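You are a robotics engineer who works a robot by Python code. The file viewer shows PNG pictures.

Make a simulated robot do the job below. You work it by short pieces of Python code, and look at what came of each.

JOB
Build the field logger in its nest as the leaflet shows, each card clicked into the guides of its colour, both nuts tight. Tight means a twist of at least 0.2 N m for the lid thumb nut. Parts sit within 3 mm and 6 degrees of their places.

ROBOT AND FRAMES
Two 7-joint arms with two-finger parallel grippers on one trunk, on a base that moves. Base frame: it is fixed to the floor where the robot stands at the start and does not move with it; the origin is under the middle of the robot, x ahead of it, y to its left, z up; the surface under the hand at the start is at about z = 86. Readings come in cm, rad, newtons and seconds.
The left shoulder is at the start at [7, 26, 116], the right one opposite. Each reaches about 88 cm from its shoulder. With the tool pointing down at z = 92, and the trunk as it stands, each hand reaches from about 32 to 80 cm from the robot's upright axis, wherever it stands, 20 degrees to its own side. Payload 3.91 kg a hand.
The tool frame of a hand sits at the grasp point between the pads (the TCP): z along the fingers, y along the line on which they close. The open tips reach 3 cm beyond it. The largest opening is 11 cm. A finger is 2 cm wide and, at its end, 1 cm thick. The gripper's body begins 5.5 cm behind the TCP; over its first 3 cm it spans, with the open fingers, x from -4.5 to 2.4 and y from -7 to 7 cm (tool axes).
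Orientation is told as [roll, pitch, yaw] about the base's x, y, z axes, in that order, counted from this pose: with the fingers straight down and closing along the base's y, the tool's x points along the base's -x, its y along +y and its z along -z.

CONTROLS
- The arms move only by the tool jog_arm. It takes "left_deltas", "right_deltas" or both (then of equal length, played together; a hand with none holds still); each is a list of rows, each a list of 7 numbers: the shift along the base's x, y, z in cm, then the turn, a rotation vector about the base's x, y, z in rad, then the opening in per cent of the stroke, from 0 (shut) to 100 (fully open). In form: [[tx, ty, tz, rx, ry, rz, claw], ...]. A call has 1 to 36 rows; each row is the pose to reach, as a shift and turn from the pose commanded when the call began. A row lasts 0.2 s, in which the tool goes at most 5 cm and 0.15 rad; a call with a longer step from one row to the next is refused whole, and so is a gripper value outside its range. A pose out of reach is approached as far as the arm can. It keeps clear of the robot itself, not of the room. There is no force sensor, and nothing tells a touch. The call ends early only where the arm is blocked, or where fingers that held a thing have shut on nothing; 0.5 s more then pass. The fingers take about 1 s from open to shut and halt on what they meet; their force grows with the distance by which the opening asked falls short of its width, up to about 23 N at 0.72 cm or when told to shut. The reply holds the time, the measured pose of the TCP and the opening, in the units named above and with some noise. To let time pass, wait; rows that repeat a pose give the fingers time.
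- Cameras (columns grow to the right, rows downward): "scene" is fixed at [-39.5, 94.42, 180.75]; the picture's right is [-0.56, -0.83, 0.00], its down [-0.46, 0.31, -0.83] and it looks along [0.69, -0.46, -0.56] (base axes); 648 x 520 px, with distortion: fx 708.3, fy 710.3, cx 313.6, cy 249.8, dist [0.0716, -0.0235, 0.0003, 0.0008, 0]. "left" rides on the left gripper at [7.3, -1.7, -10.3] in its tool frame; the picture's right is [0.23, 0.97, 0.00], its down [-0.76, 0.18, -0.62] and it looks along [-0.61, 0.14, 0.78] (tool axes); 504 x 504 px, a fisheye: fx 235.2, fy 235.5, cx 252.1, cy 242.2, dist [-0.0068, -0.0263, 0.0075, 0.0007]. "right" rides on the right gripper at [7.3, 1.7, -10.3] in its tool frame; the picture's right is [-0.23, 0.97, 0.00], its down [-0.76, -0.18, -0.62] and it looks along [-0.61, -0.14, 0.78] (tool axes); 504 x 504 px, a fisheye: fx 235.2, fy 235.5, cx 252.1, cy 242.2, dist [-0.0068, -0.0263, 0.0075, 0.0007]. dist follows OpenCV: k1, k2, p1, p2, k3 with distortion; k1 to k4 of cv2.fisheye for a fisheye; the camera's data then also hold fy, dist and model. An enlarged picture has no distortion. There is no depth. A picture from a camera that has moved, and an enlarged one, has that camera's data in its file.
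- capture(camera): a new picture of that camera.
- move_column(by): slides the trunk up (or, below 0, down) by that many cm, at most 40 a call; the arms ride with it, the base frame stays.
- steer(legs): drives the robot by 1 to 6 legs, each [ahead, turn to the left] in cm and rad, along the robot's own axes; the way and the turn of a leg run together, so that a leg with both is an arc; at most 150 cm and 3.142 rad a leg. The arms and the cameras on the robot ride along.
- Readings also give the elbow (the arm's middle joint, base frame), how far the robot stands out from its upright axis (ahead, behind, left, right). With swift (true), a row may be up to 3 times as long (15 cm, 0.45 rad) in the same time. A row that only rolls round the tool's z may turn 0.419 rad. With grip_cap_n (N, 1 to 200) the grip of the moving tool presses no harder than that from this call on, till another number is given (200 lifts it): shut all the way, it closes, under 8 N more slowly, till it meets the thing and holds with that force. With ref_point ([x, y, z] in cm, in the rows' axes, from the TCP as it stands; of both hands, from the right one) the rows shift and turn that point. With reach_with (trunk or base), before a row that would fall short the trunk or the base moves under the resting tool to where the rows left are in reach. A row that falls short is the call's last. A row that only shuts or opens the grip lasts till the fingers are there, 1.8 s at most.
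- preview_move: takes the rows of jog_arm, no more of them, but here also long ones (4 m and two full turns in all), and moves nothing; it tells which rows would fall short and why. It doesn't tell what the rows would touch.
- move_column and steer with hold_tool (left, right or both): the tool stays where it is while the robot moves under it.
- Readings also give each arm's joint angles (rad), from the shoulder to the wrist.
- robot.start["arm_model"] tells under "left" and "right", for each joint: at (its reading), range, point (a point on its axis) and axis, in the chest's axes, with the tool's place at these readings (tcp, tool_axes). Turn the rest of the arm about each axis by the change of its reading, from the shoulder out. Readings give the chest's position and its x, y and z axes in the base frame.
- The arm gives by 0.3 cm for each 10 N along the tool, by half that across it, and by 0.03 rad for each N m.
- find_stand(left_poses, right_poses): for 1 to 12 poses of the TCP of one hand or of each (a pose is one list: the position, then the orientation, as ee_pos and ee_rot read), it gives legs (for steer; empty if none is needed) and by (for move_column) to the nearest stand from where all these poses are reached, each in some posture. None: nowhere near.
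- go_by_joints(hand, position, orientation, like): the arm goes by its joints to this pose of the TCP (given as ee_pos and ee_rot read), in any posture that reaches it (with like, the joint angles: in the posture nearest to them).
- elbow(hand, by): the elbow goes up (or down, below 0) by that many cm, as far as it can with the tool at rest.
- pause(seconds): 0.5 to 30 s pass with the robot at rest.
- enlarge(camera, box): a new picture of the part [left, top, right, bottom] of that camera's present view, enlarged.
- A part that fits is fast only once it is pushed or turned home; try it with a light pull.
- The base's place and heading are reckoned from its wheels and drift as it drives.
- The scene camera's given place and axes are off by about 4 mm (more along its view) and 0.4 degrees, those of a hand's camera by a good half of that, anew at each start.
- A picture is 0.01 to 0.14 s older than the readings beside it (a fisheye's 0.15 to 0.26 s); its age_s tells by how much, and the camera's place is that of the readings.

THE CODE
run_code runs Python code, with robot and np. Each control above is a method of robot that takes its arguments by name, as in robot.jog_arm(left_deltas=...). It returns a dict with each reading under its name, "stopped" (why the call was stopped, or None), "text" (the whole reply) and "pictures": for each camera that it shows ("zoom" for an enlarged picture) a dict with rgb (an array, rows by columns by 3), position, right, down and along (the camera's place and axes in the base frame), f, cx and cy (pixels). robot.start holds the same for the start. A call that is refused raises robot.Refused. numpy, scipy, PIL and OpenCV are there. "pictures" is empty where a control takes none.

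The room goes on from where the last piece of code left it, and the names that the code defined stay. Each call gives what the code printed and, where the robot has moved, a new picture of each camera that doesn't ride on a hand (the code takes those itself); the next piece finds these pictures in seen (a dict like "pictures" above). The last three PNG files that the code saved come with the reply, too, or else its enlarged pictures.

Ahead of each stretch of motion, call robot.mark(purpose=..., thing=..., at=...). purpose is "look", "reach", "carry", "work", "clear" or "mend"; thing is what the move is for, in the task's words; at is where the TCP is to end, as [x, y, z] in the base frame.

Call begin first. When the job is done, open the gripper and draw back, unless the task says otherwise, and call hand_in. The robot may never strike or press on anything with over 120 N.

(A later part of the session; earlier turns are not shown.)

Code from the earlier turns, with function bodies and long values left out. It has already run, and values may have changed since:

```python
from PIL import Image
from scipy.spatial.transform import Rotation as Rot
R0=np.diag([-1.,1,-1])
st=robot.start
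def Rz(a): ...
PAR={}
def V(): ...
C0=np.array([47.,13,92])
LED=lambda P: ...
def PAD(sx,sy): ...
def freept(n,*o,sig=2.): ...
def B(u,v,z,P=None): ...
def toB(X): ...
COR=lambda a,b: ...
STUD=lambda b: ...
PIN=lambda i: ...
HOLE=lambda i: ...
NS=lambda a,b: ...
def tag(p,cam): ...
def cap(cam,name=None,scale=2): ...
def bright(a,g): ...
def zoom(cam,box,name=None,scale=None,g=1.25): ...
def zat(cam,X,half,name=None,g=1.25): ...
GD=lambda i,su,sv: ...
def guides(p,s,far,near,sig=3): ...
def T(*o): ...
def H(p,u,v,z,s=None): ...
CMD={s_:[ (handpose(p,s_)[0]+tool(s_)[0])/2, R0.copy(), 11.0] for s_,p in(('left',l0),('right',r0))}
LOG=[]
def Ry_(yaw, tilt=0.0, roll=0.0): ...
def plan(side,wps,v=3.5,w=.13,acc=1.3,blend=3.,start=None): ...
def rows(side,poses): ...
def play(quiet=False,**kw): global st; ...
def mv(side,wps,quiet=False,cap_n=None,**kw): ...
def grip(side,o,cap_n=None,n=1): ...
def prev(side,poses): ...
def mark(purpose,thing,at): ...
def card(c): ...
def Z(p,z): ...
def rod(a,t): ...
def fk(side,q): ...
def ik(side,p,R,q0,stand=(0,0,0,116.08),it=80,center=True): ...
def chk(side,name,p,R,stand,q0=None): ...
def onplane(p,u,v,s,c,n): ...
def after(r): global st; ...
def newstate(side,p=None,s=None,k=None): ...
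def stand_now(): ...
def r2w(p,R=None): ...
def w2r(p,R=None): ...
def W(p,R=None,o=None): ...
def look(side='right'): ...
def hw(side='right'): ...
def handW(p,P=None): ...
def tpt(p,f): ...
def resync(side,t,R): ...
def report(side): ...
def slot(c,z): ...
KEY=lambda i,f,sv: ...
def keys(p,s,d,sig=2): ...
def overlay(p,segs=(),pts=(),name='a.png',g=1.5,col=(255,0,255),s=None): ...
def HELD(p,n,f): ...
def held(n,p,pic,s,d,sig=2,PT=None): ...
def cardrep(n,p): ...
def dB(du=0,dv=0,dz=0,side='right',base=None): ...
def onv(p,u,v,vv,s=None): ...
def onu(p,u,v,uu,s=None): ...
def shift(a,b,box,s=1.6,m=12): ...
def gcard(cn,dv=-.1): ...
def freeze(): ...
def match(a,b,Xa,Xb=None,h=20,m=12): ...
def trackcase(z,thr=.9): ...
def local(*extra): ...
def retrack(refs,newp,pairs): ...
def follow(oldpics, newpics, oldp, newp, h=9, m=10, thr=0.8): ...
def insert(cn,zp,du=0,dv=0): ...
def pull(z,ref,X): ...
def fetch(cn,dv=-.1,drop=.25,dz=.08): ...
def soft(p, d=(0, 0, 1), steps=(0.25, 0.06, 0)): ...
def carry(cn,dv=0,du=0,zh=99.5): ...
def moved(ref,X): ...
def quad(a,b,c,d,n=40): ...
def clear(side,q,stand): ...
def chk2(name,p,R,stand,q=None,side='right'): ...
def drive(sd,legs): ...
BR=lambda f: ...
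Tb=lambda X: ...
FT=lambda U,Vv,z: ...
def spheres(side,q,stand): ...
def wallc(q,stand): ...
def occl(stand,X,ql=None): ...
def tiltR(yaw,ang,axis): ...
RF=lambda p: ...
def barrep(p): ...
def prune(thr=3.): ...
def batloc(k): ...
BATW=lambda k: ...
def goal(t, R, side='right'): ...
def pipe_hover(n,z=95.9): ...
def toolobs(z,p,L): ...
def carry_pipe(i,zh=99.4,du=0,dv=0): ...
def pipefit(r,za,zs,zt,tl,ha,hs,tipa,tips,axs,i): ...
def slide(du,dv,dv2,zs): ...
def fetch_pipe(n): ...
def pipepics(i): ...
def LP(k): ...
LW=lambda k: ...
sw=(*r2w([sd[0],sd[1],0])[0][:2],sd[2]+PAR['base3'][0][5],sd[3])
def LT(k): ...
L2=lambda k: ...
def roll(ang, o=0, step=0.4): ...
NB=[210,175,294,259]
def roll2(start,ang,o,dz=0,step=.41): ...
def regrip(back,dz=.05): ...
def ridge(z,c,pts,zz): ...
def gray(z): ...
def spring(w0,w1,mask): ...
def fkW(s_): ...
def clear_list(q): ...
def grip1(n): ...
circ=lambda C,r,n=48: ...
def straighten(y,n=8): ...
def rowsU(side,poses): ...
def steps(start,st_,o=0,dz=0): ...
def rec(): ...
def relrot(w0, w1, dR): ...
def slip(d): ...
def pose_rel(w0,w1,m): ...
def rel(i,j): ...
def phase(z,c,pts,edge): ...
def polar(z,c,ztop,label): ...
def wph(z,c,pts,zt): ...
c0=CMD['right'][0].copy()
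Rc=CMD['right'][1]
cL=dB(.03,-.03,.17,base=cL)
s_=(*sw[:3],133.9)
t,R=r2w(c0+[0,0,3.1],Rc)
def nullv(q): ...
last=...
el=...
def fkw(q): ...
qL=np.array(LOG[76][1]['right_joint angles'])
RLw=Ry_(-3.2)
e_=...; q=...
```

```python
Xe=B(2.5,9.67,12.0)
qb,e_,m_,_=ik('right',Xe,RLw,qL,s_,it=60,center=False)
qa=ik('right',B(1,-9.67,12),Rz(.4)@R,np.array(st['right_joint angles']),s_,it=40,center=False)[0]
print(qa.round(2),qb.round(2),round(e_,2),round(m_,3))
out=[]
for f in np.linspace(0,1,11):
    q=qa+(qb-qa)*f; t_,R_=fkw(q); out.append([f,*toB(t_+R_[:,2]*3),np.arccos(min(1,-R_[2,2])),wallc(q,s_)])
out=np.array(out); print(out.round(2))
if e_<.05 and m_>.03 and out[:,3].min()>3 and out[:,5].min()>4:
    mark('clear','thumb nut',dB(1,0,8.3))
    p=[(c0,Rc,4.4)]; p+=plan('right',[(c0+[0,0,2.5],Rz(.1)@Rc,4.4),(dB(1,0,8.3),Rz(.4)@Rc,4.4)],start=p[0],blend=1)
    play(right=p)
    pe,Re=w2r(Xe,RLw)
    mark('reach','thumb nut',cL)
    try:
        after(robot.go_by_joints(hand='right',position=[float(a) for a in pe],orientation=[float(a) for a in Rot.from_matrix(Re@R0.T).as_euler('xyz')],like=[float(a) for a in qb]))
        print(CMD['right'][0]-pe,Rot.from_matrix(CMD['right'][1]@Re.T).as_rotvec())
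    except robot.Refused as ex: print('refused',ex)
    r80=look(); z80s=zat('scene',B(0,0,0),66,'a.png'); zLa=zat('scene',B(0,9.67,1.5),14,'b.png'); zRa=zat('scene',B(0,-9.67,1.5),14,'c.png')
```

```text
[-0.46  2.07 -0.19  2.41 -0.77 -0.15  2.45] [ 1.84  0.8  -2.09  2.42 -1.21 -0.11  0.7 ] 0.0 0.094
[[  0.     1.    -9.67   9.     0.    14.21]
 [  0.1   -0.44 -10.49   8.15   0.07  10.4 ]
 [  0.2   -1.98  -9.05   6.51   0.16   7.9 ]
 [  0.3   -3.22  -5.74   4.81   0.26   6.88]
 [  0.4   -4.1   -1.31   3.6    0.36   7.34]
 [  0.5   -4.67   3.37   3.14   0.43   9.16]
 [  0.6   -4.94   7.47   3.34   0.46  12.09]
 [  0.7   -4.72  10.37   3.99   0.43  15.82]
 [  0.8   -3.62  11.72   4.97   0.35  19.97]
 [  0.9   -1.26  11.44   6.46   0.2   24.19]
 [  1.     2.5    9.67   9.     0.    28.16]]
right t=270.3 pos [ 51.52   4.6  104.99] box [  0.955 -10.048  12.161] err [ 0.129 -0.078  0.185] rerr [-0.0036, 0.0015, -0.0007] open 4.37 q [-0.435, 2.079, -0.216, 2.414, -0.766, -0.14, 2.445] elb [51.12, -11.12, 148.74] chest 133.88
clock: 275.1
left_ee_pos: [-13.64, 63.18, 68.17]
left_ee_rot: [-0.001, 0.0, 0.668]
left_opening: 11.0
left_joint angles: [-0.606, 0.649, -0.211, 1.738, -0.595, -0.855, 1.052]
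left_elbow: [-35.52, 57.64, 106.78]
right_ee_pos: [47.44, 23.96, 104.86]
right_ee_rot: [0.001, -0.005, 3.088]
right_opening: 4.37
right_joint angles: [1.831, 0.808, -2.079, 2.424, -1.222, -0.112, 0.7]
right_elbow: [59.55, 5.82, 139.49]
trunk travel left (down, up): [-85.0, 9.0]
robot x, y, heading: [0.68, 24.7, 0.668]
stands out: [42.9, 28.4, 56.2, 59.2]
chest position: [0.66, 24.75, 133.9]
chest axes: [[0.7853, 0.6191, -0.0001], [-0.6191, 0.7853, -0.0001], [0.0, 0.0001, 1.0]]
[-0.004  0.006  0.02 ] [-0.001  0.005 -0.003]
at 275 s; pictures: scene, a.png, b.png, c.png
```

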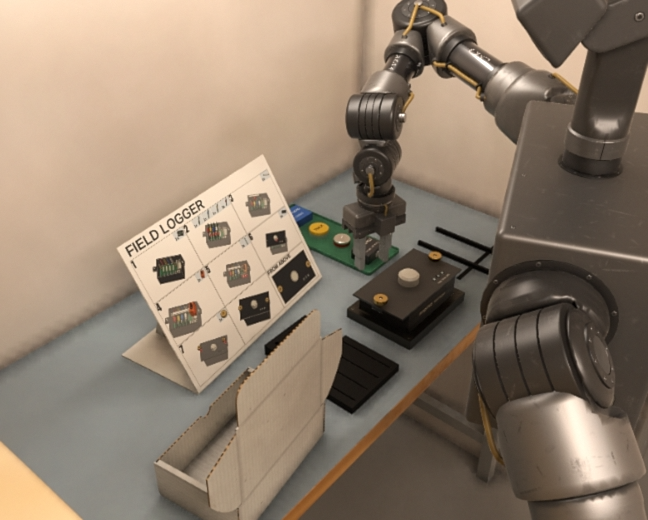

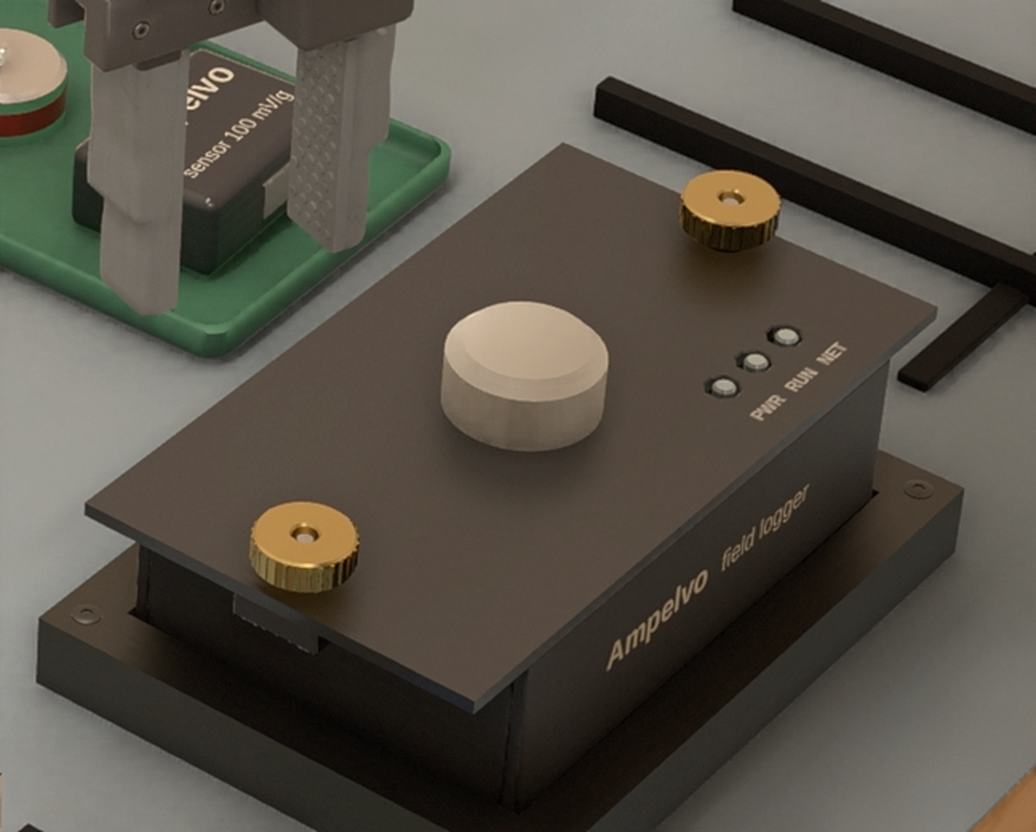

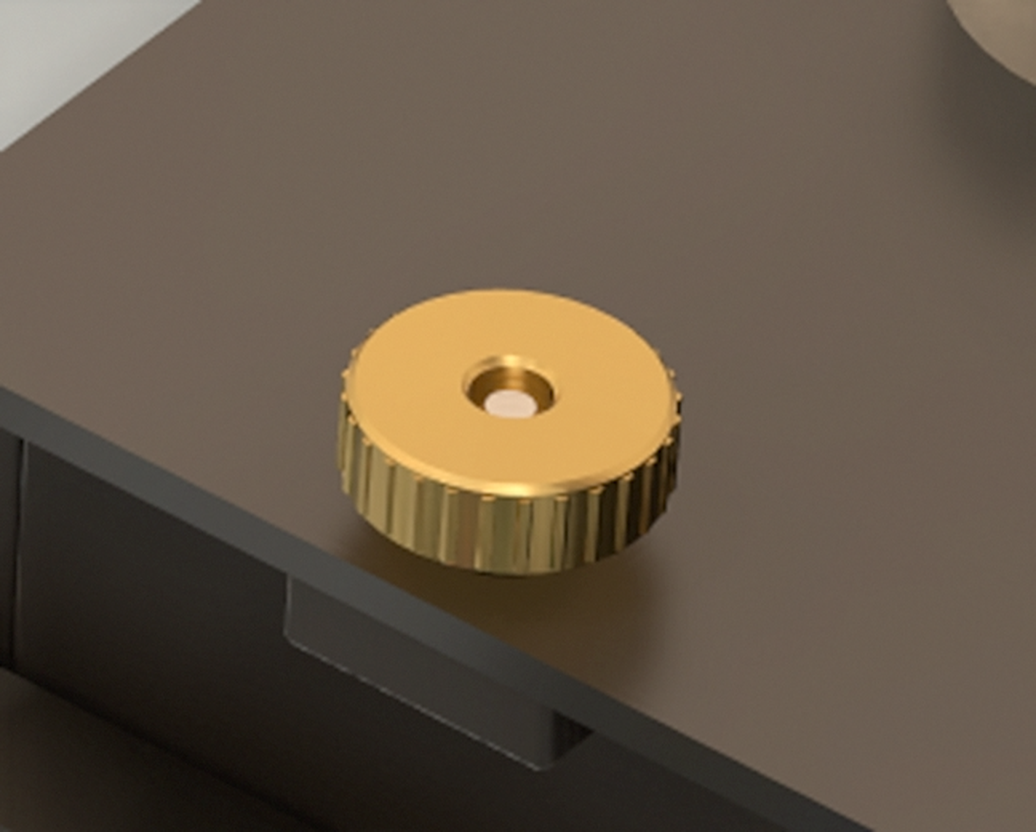

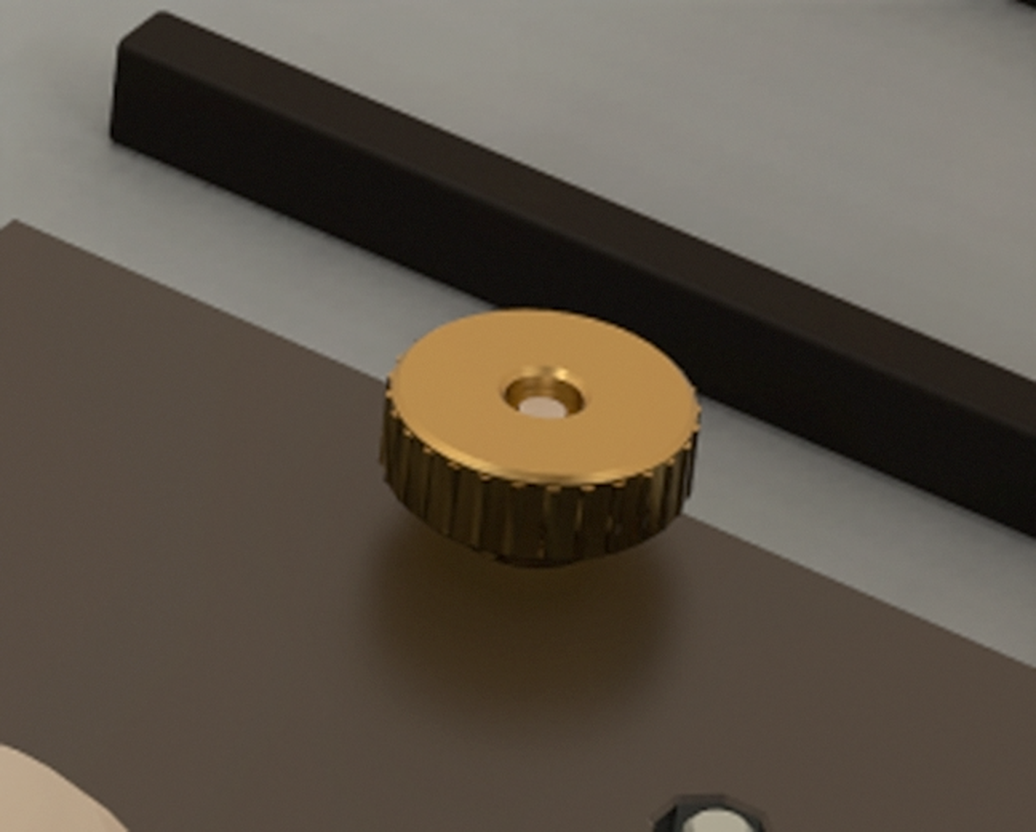

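```python
CMD['right'][0]=pe.copy(); CMD['right'][1]=Re.copy(); CMD['right'][2]=4.4
g=np.array([45.08,23.0,96.45])
p=soft(plan('right',[(g+[0,0,3],Re,4.0),(g,Re,4.0)],blend=1.2,v=3))
play(right=p)
r81=look(); z81s=zat('scene',B(0,9.67,6.5),54,'a.png'); z81a=zoom('right',NB,'b.png')
```

```text
right t=276.7 pos [45.16 23.12 96.5 ] box [0.075 9.509 3.659] err [0.08 0.12 0.05] rerr [-0.0012, 0.0047, -0.0028] open 3.97 q [1.592, 0.763, -2.145, 2.36, -1.141, -0.372, 0.66] elb [60.03, 7.68, 132.58] chest 133.75
at 277 s; pictures: scene, a.png, b.png
```

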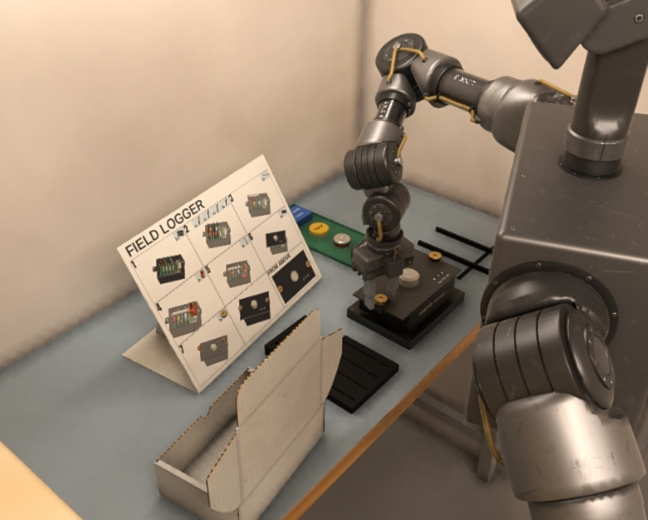

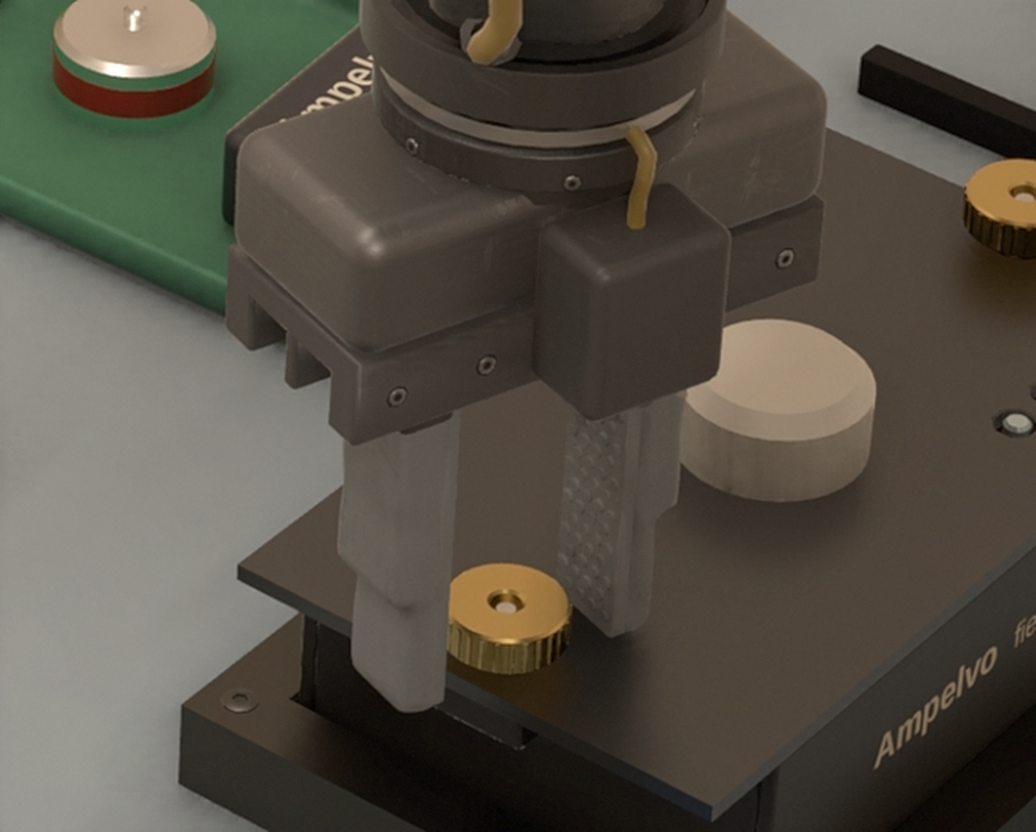

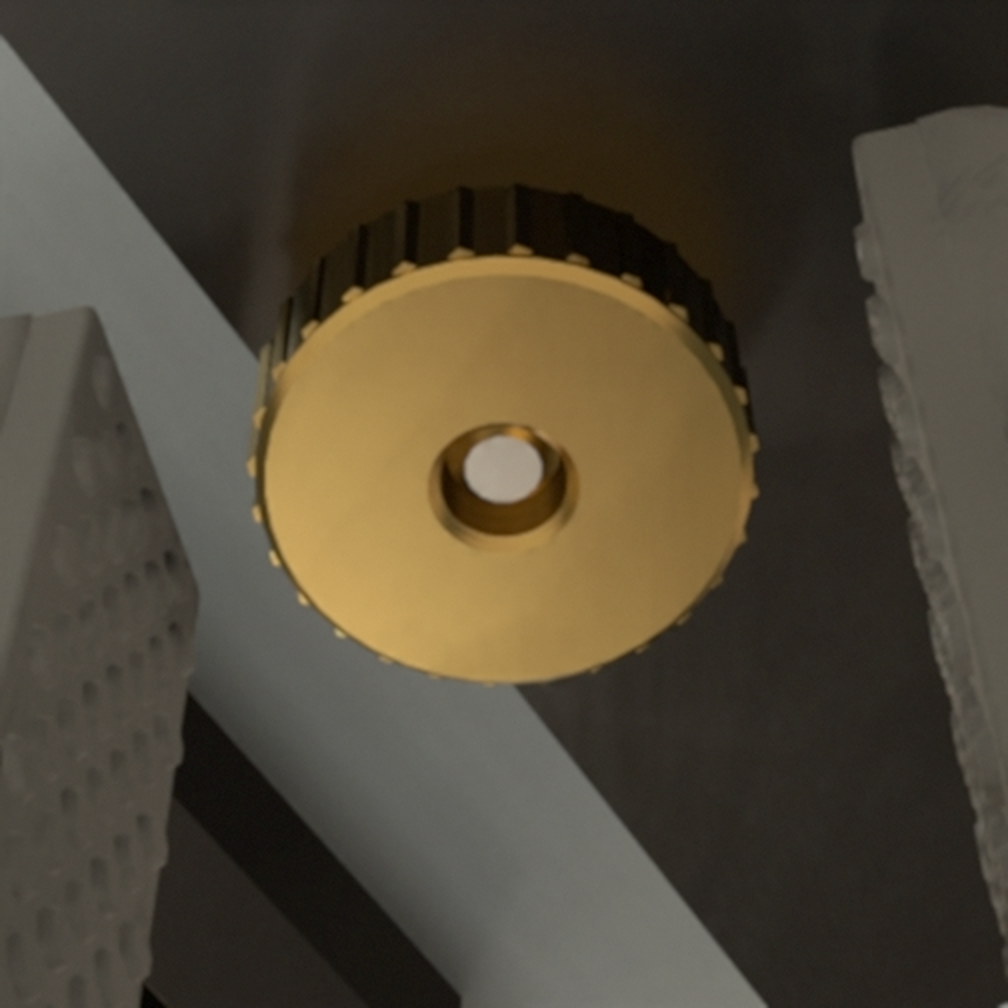

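```python
mark('work','thumb nut',CMD['right'][0])
c=CMD['right']; p=[(c[0].copy(),c[1],0)]; play(right=p,quiet=True)
play(right=steps(CMD['right'],[.415,.335]))
r82=look(); zLb=zat('scene',B(0,9.67,1.5),14); z82a=zoom('right',NB,'b.png')
Image.fromarray(np.vstack([bright(z_['rgb'],1.6)[210:380,200:440] for z_ in(zLa,zLb)])).resize((960,1360),Image.LANCZOS).save('a.png')
```

```text
right t=278.3 pos [45.08 23.05 96.34] box [-0.021  9.464  3.499] err [ 0.    0.05 -0.11] rerr [0.0016, 0.0022, 0.0062] open 2.46 q [1.597, 0.757, -2.169, 2.358, -1.121, -0.384, 1.398] elb [60.03, 7.72, 133.37] chest 133.97
at 278 s; pictures: scene, b.png, a.png
```

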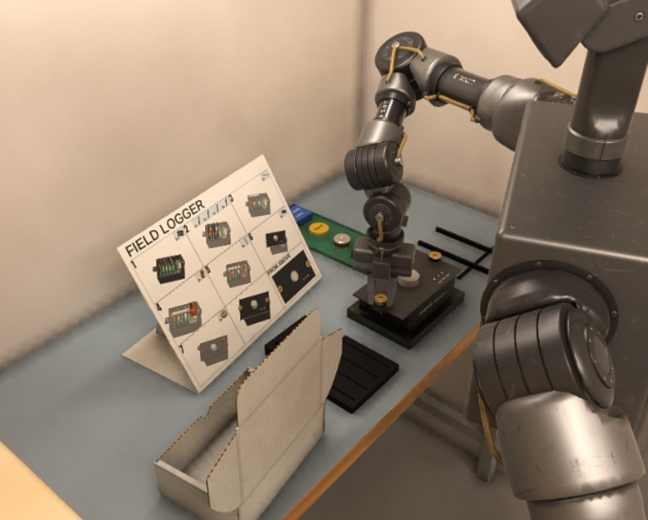

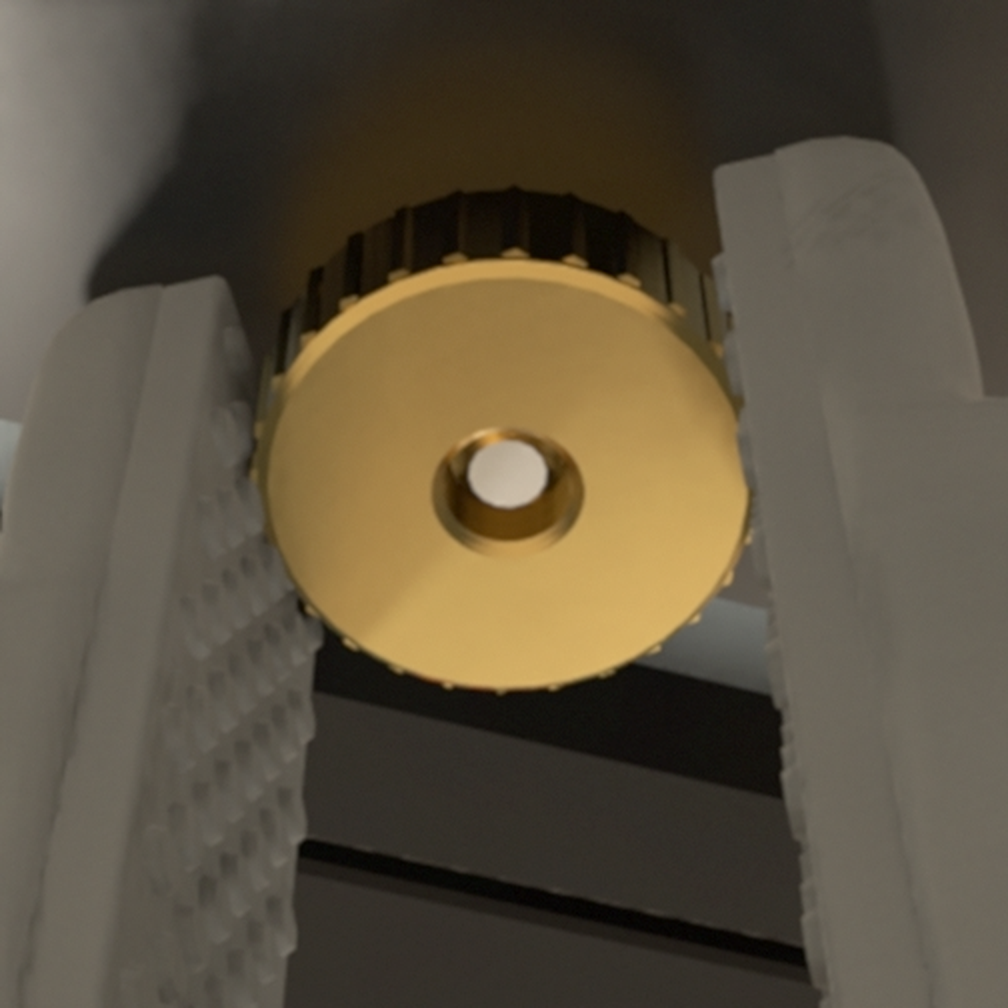

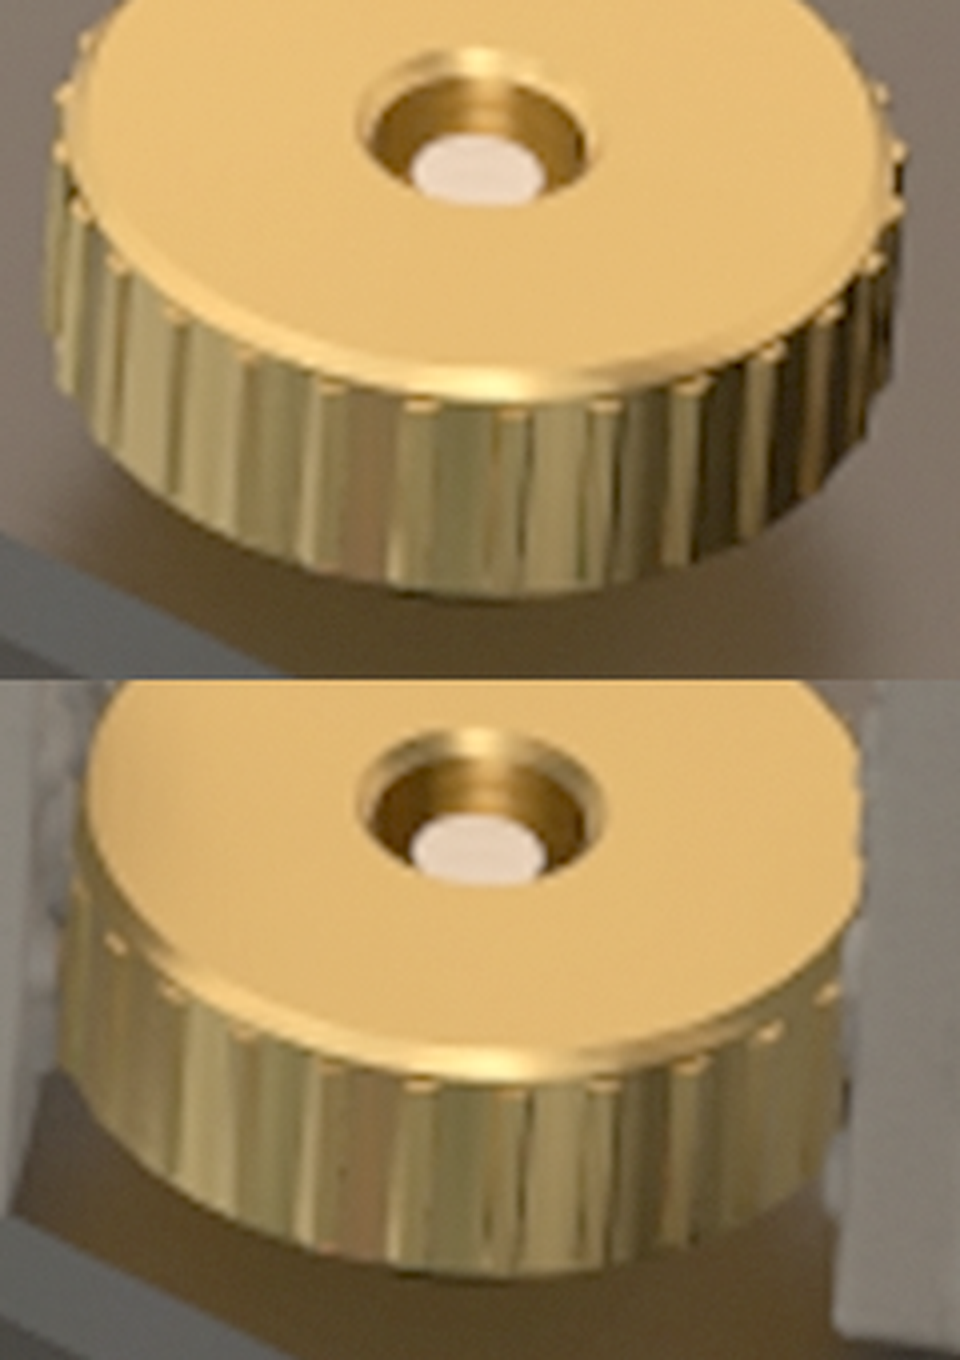

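```python
c0=CMD['right'][0].copy(); Rc=CMD['right'][1]
e=dB(8,-4,15)
p=[(c0,Rc,4.6)]; p+=plan('right',[(c0+[0,0,4],Rc,5.5),(e,Rc,11.)],start=p[0],blend=1.5)
pv=robot.preview_move(right_deltas=rows('right',p))['text']; print(pv)
if pv.startswith('every row'):
    mark('clear','thumb nut',e); play(right=p)
    r83=look(); zF=zat('scene',B(0,0,-1),72,'a.png'); zoom('scene',[120,140,520,461],'b.png'); zFh=zat('right',B(0,0,0),110,'c.png')
```

```text
every row is in reach
right t=281.0 pos [ 53.77  21.43 111.61] box [ 7.857  5.469 18.773] err [-0.118  0.02   0.164] rerr [0.003, 0.0036, 0.0062] open 10.93 q [2.075, 0.967, -2.108, 2.302, -1.297, 0.136, 1.173] elb [57.44, -1.49, 143.96] chest 133.93
at 281 s; pictures: scene, a.png, b.png, c.png
```

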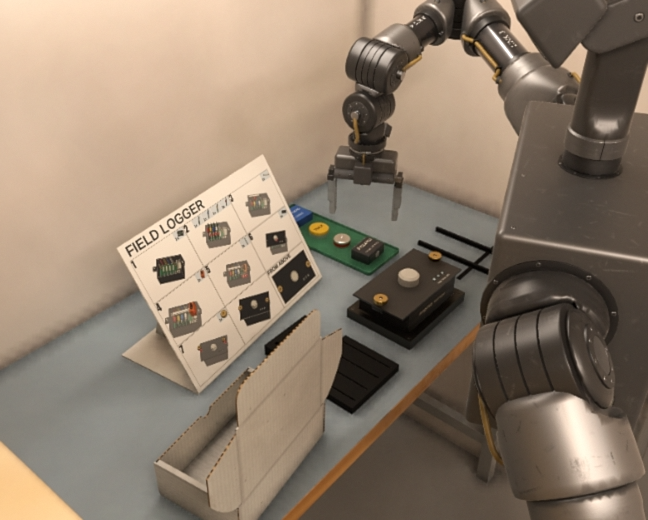

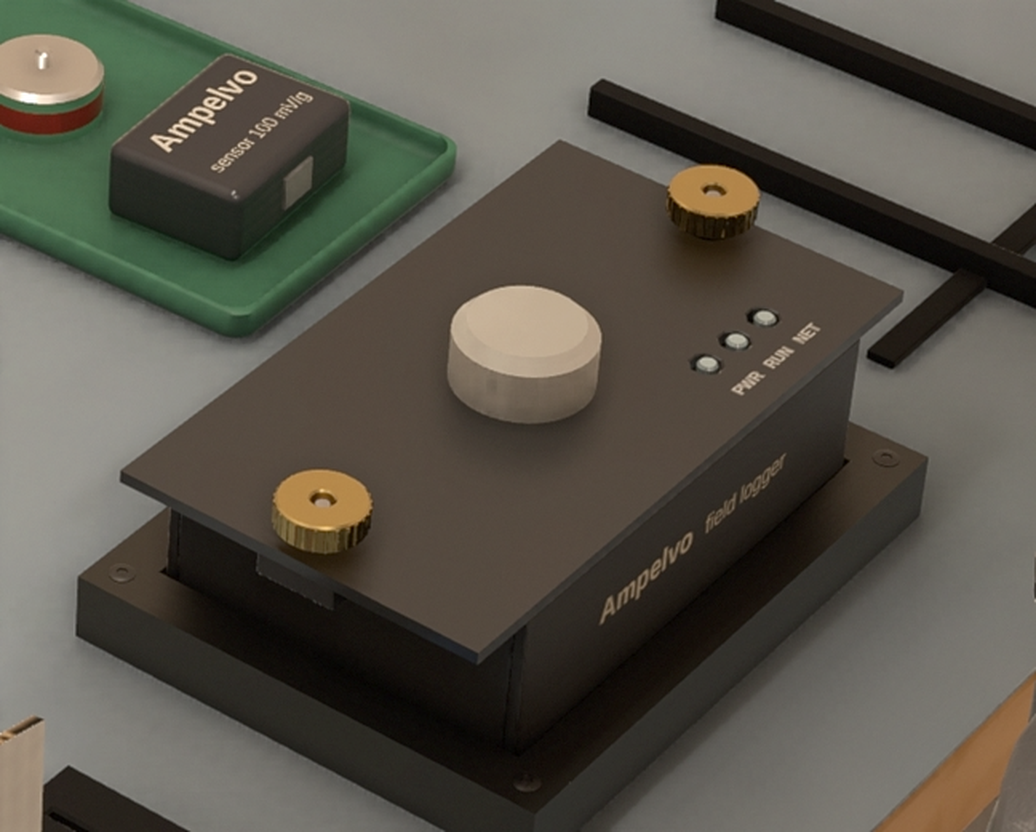

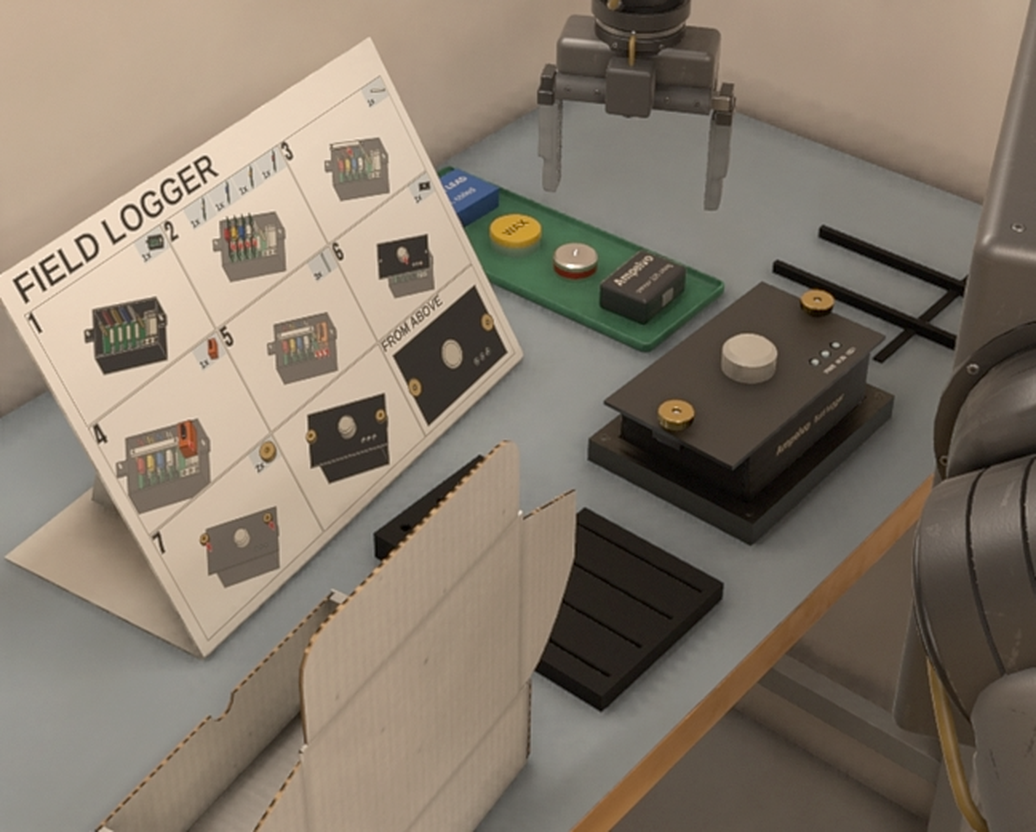

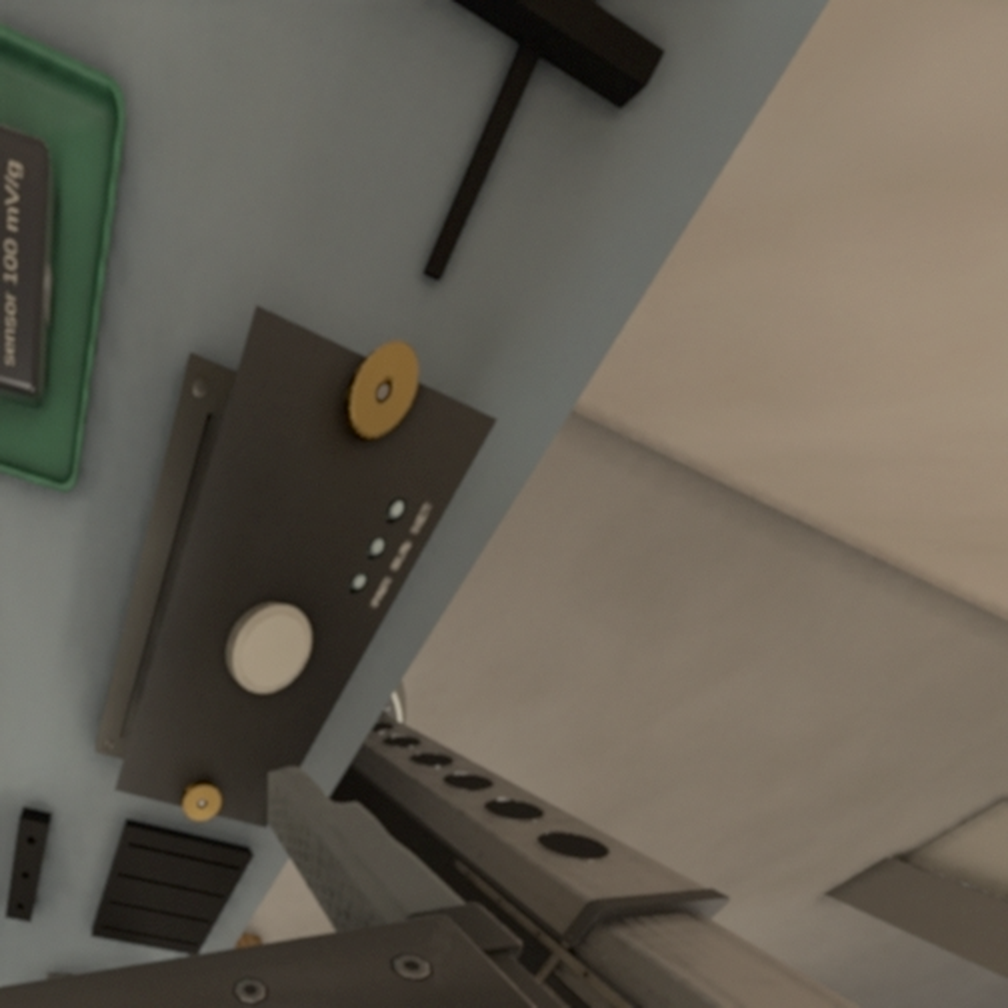

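```python
a=robot.start['pictures']['scene']['rgb']; b=cap('scene')['rgb']
Image.fromarray(np.hstack([a,b,((a.astype(int)+b)//2).astype(np.uint8)])).save('a.png')
for n,uv in dict(NL=(477,650),FL=(121,472),NR=(904,291),FR=(560,140)).items(): print(n,toB(H(zF,*uv,B(0,0,.39)[2])))
print('nut tops',toB(T((zF,322,497,1.6),(zFh,202,803,2))[0] if isinstance(T((zF,322,497,1.6),(zFh,202,803,2)),tuple) else T((zF,322,497,1.6),(zFh,202,803,2))))
print(toB(H(zF,322,497,B(0,0,1.77)[2])),toB(H(zF,714,189,B(0,0,1.77)[2])))
```

```text
NL [-5.863 10.743  0.39 ]
FL [ 5.949 10.788  0.39 ]
NR [ -6.052 -10.683   0.39 ]
FR [  5.886 -10.747   0.39 ]
nut tops [0.115 9.405 1.658]
[0.099 9.578 1.77 ] [-0.038 -9.752  1.77 ]
at 281 s; pictures: a.png
```

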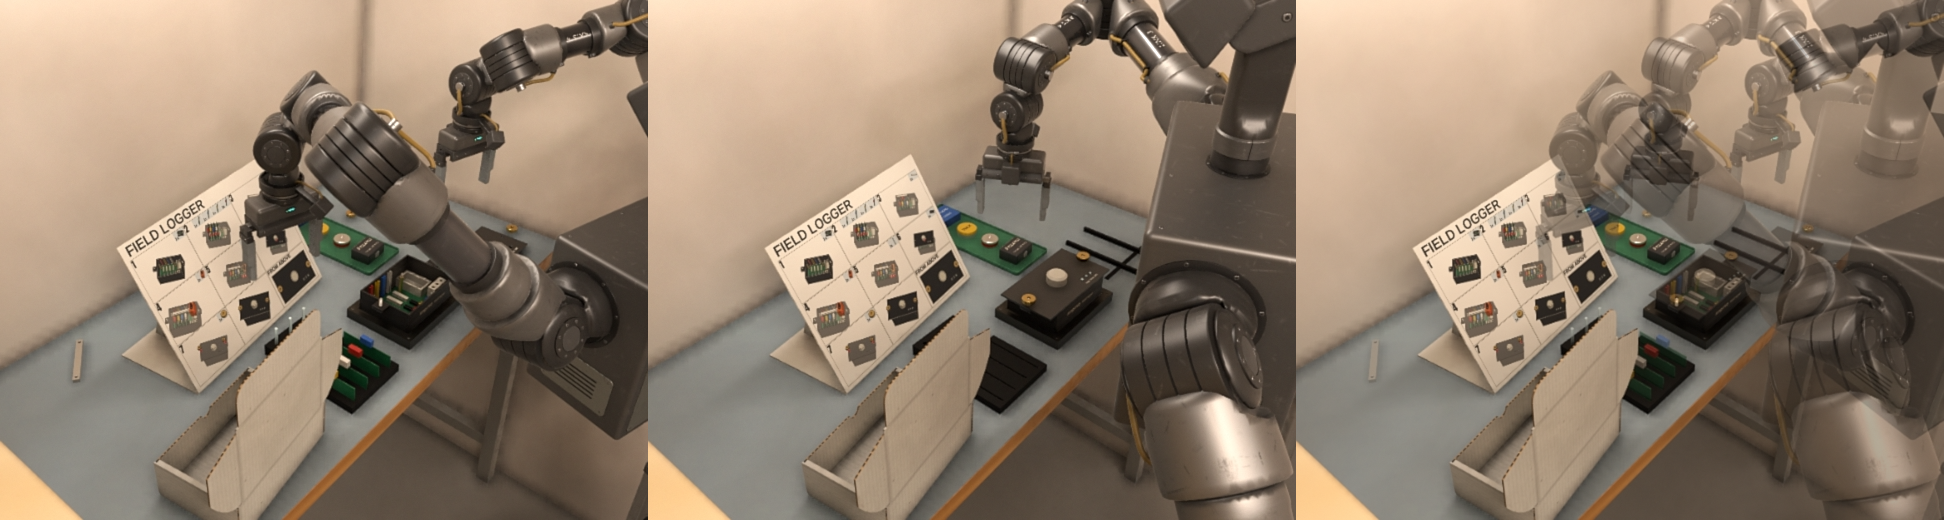

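Request:
hand_in()

```text
Handed in.
```

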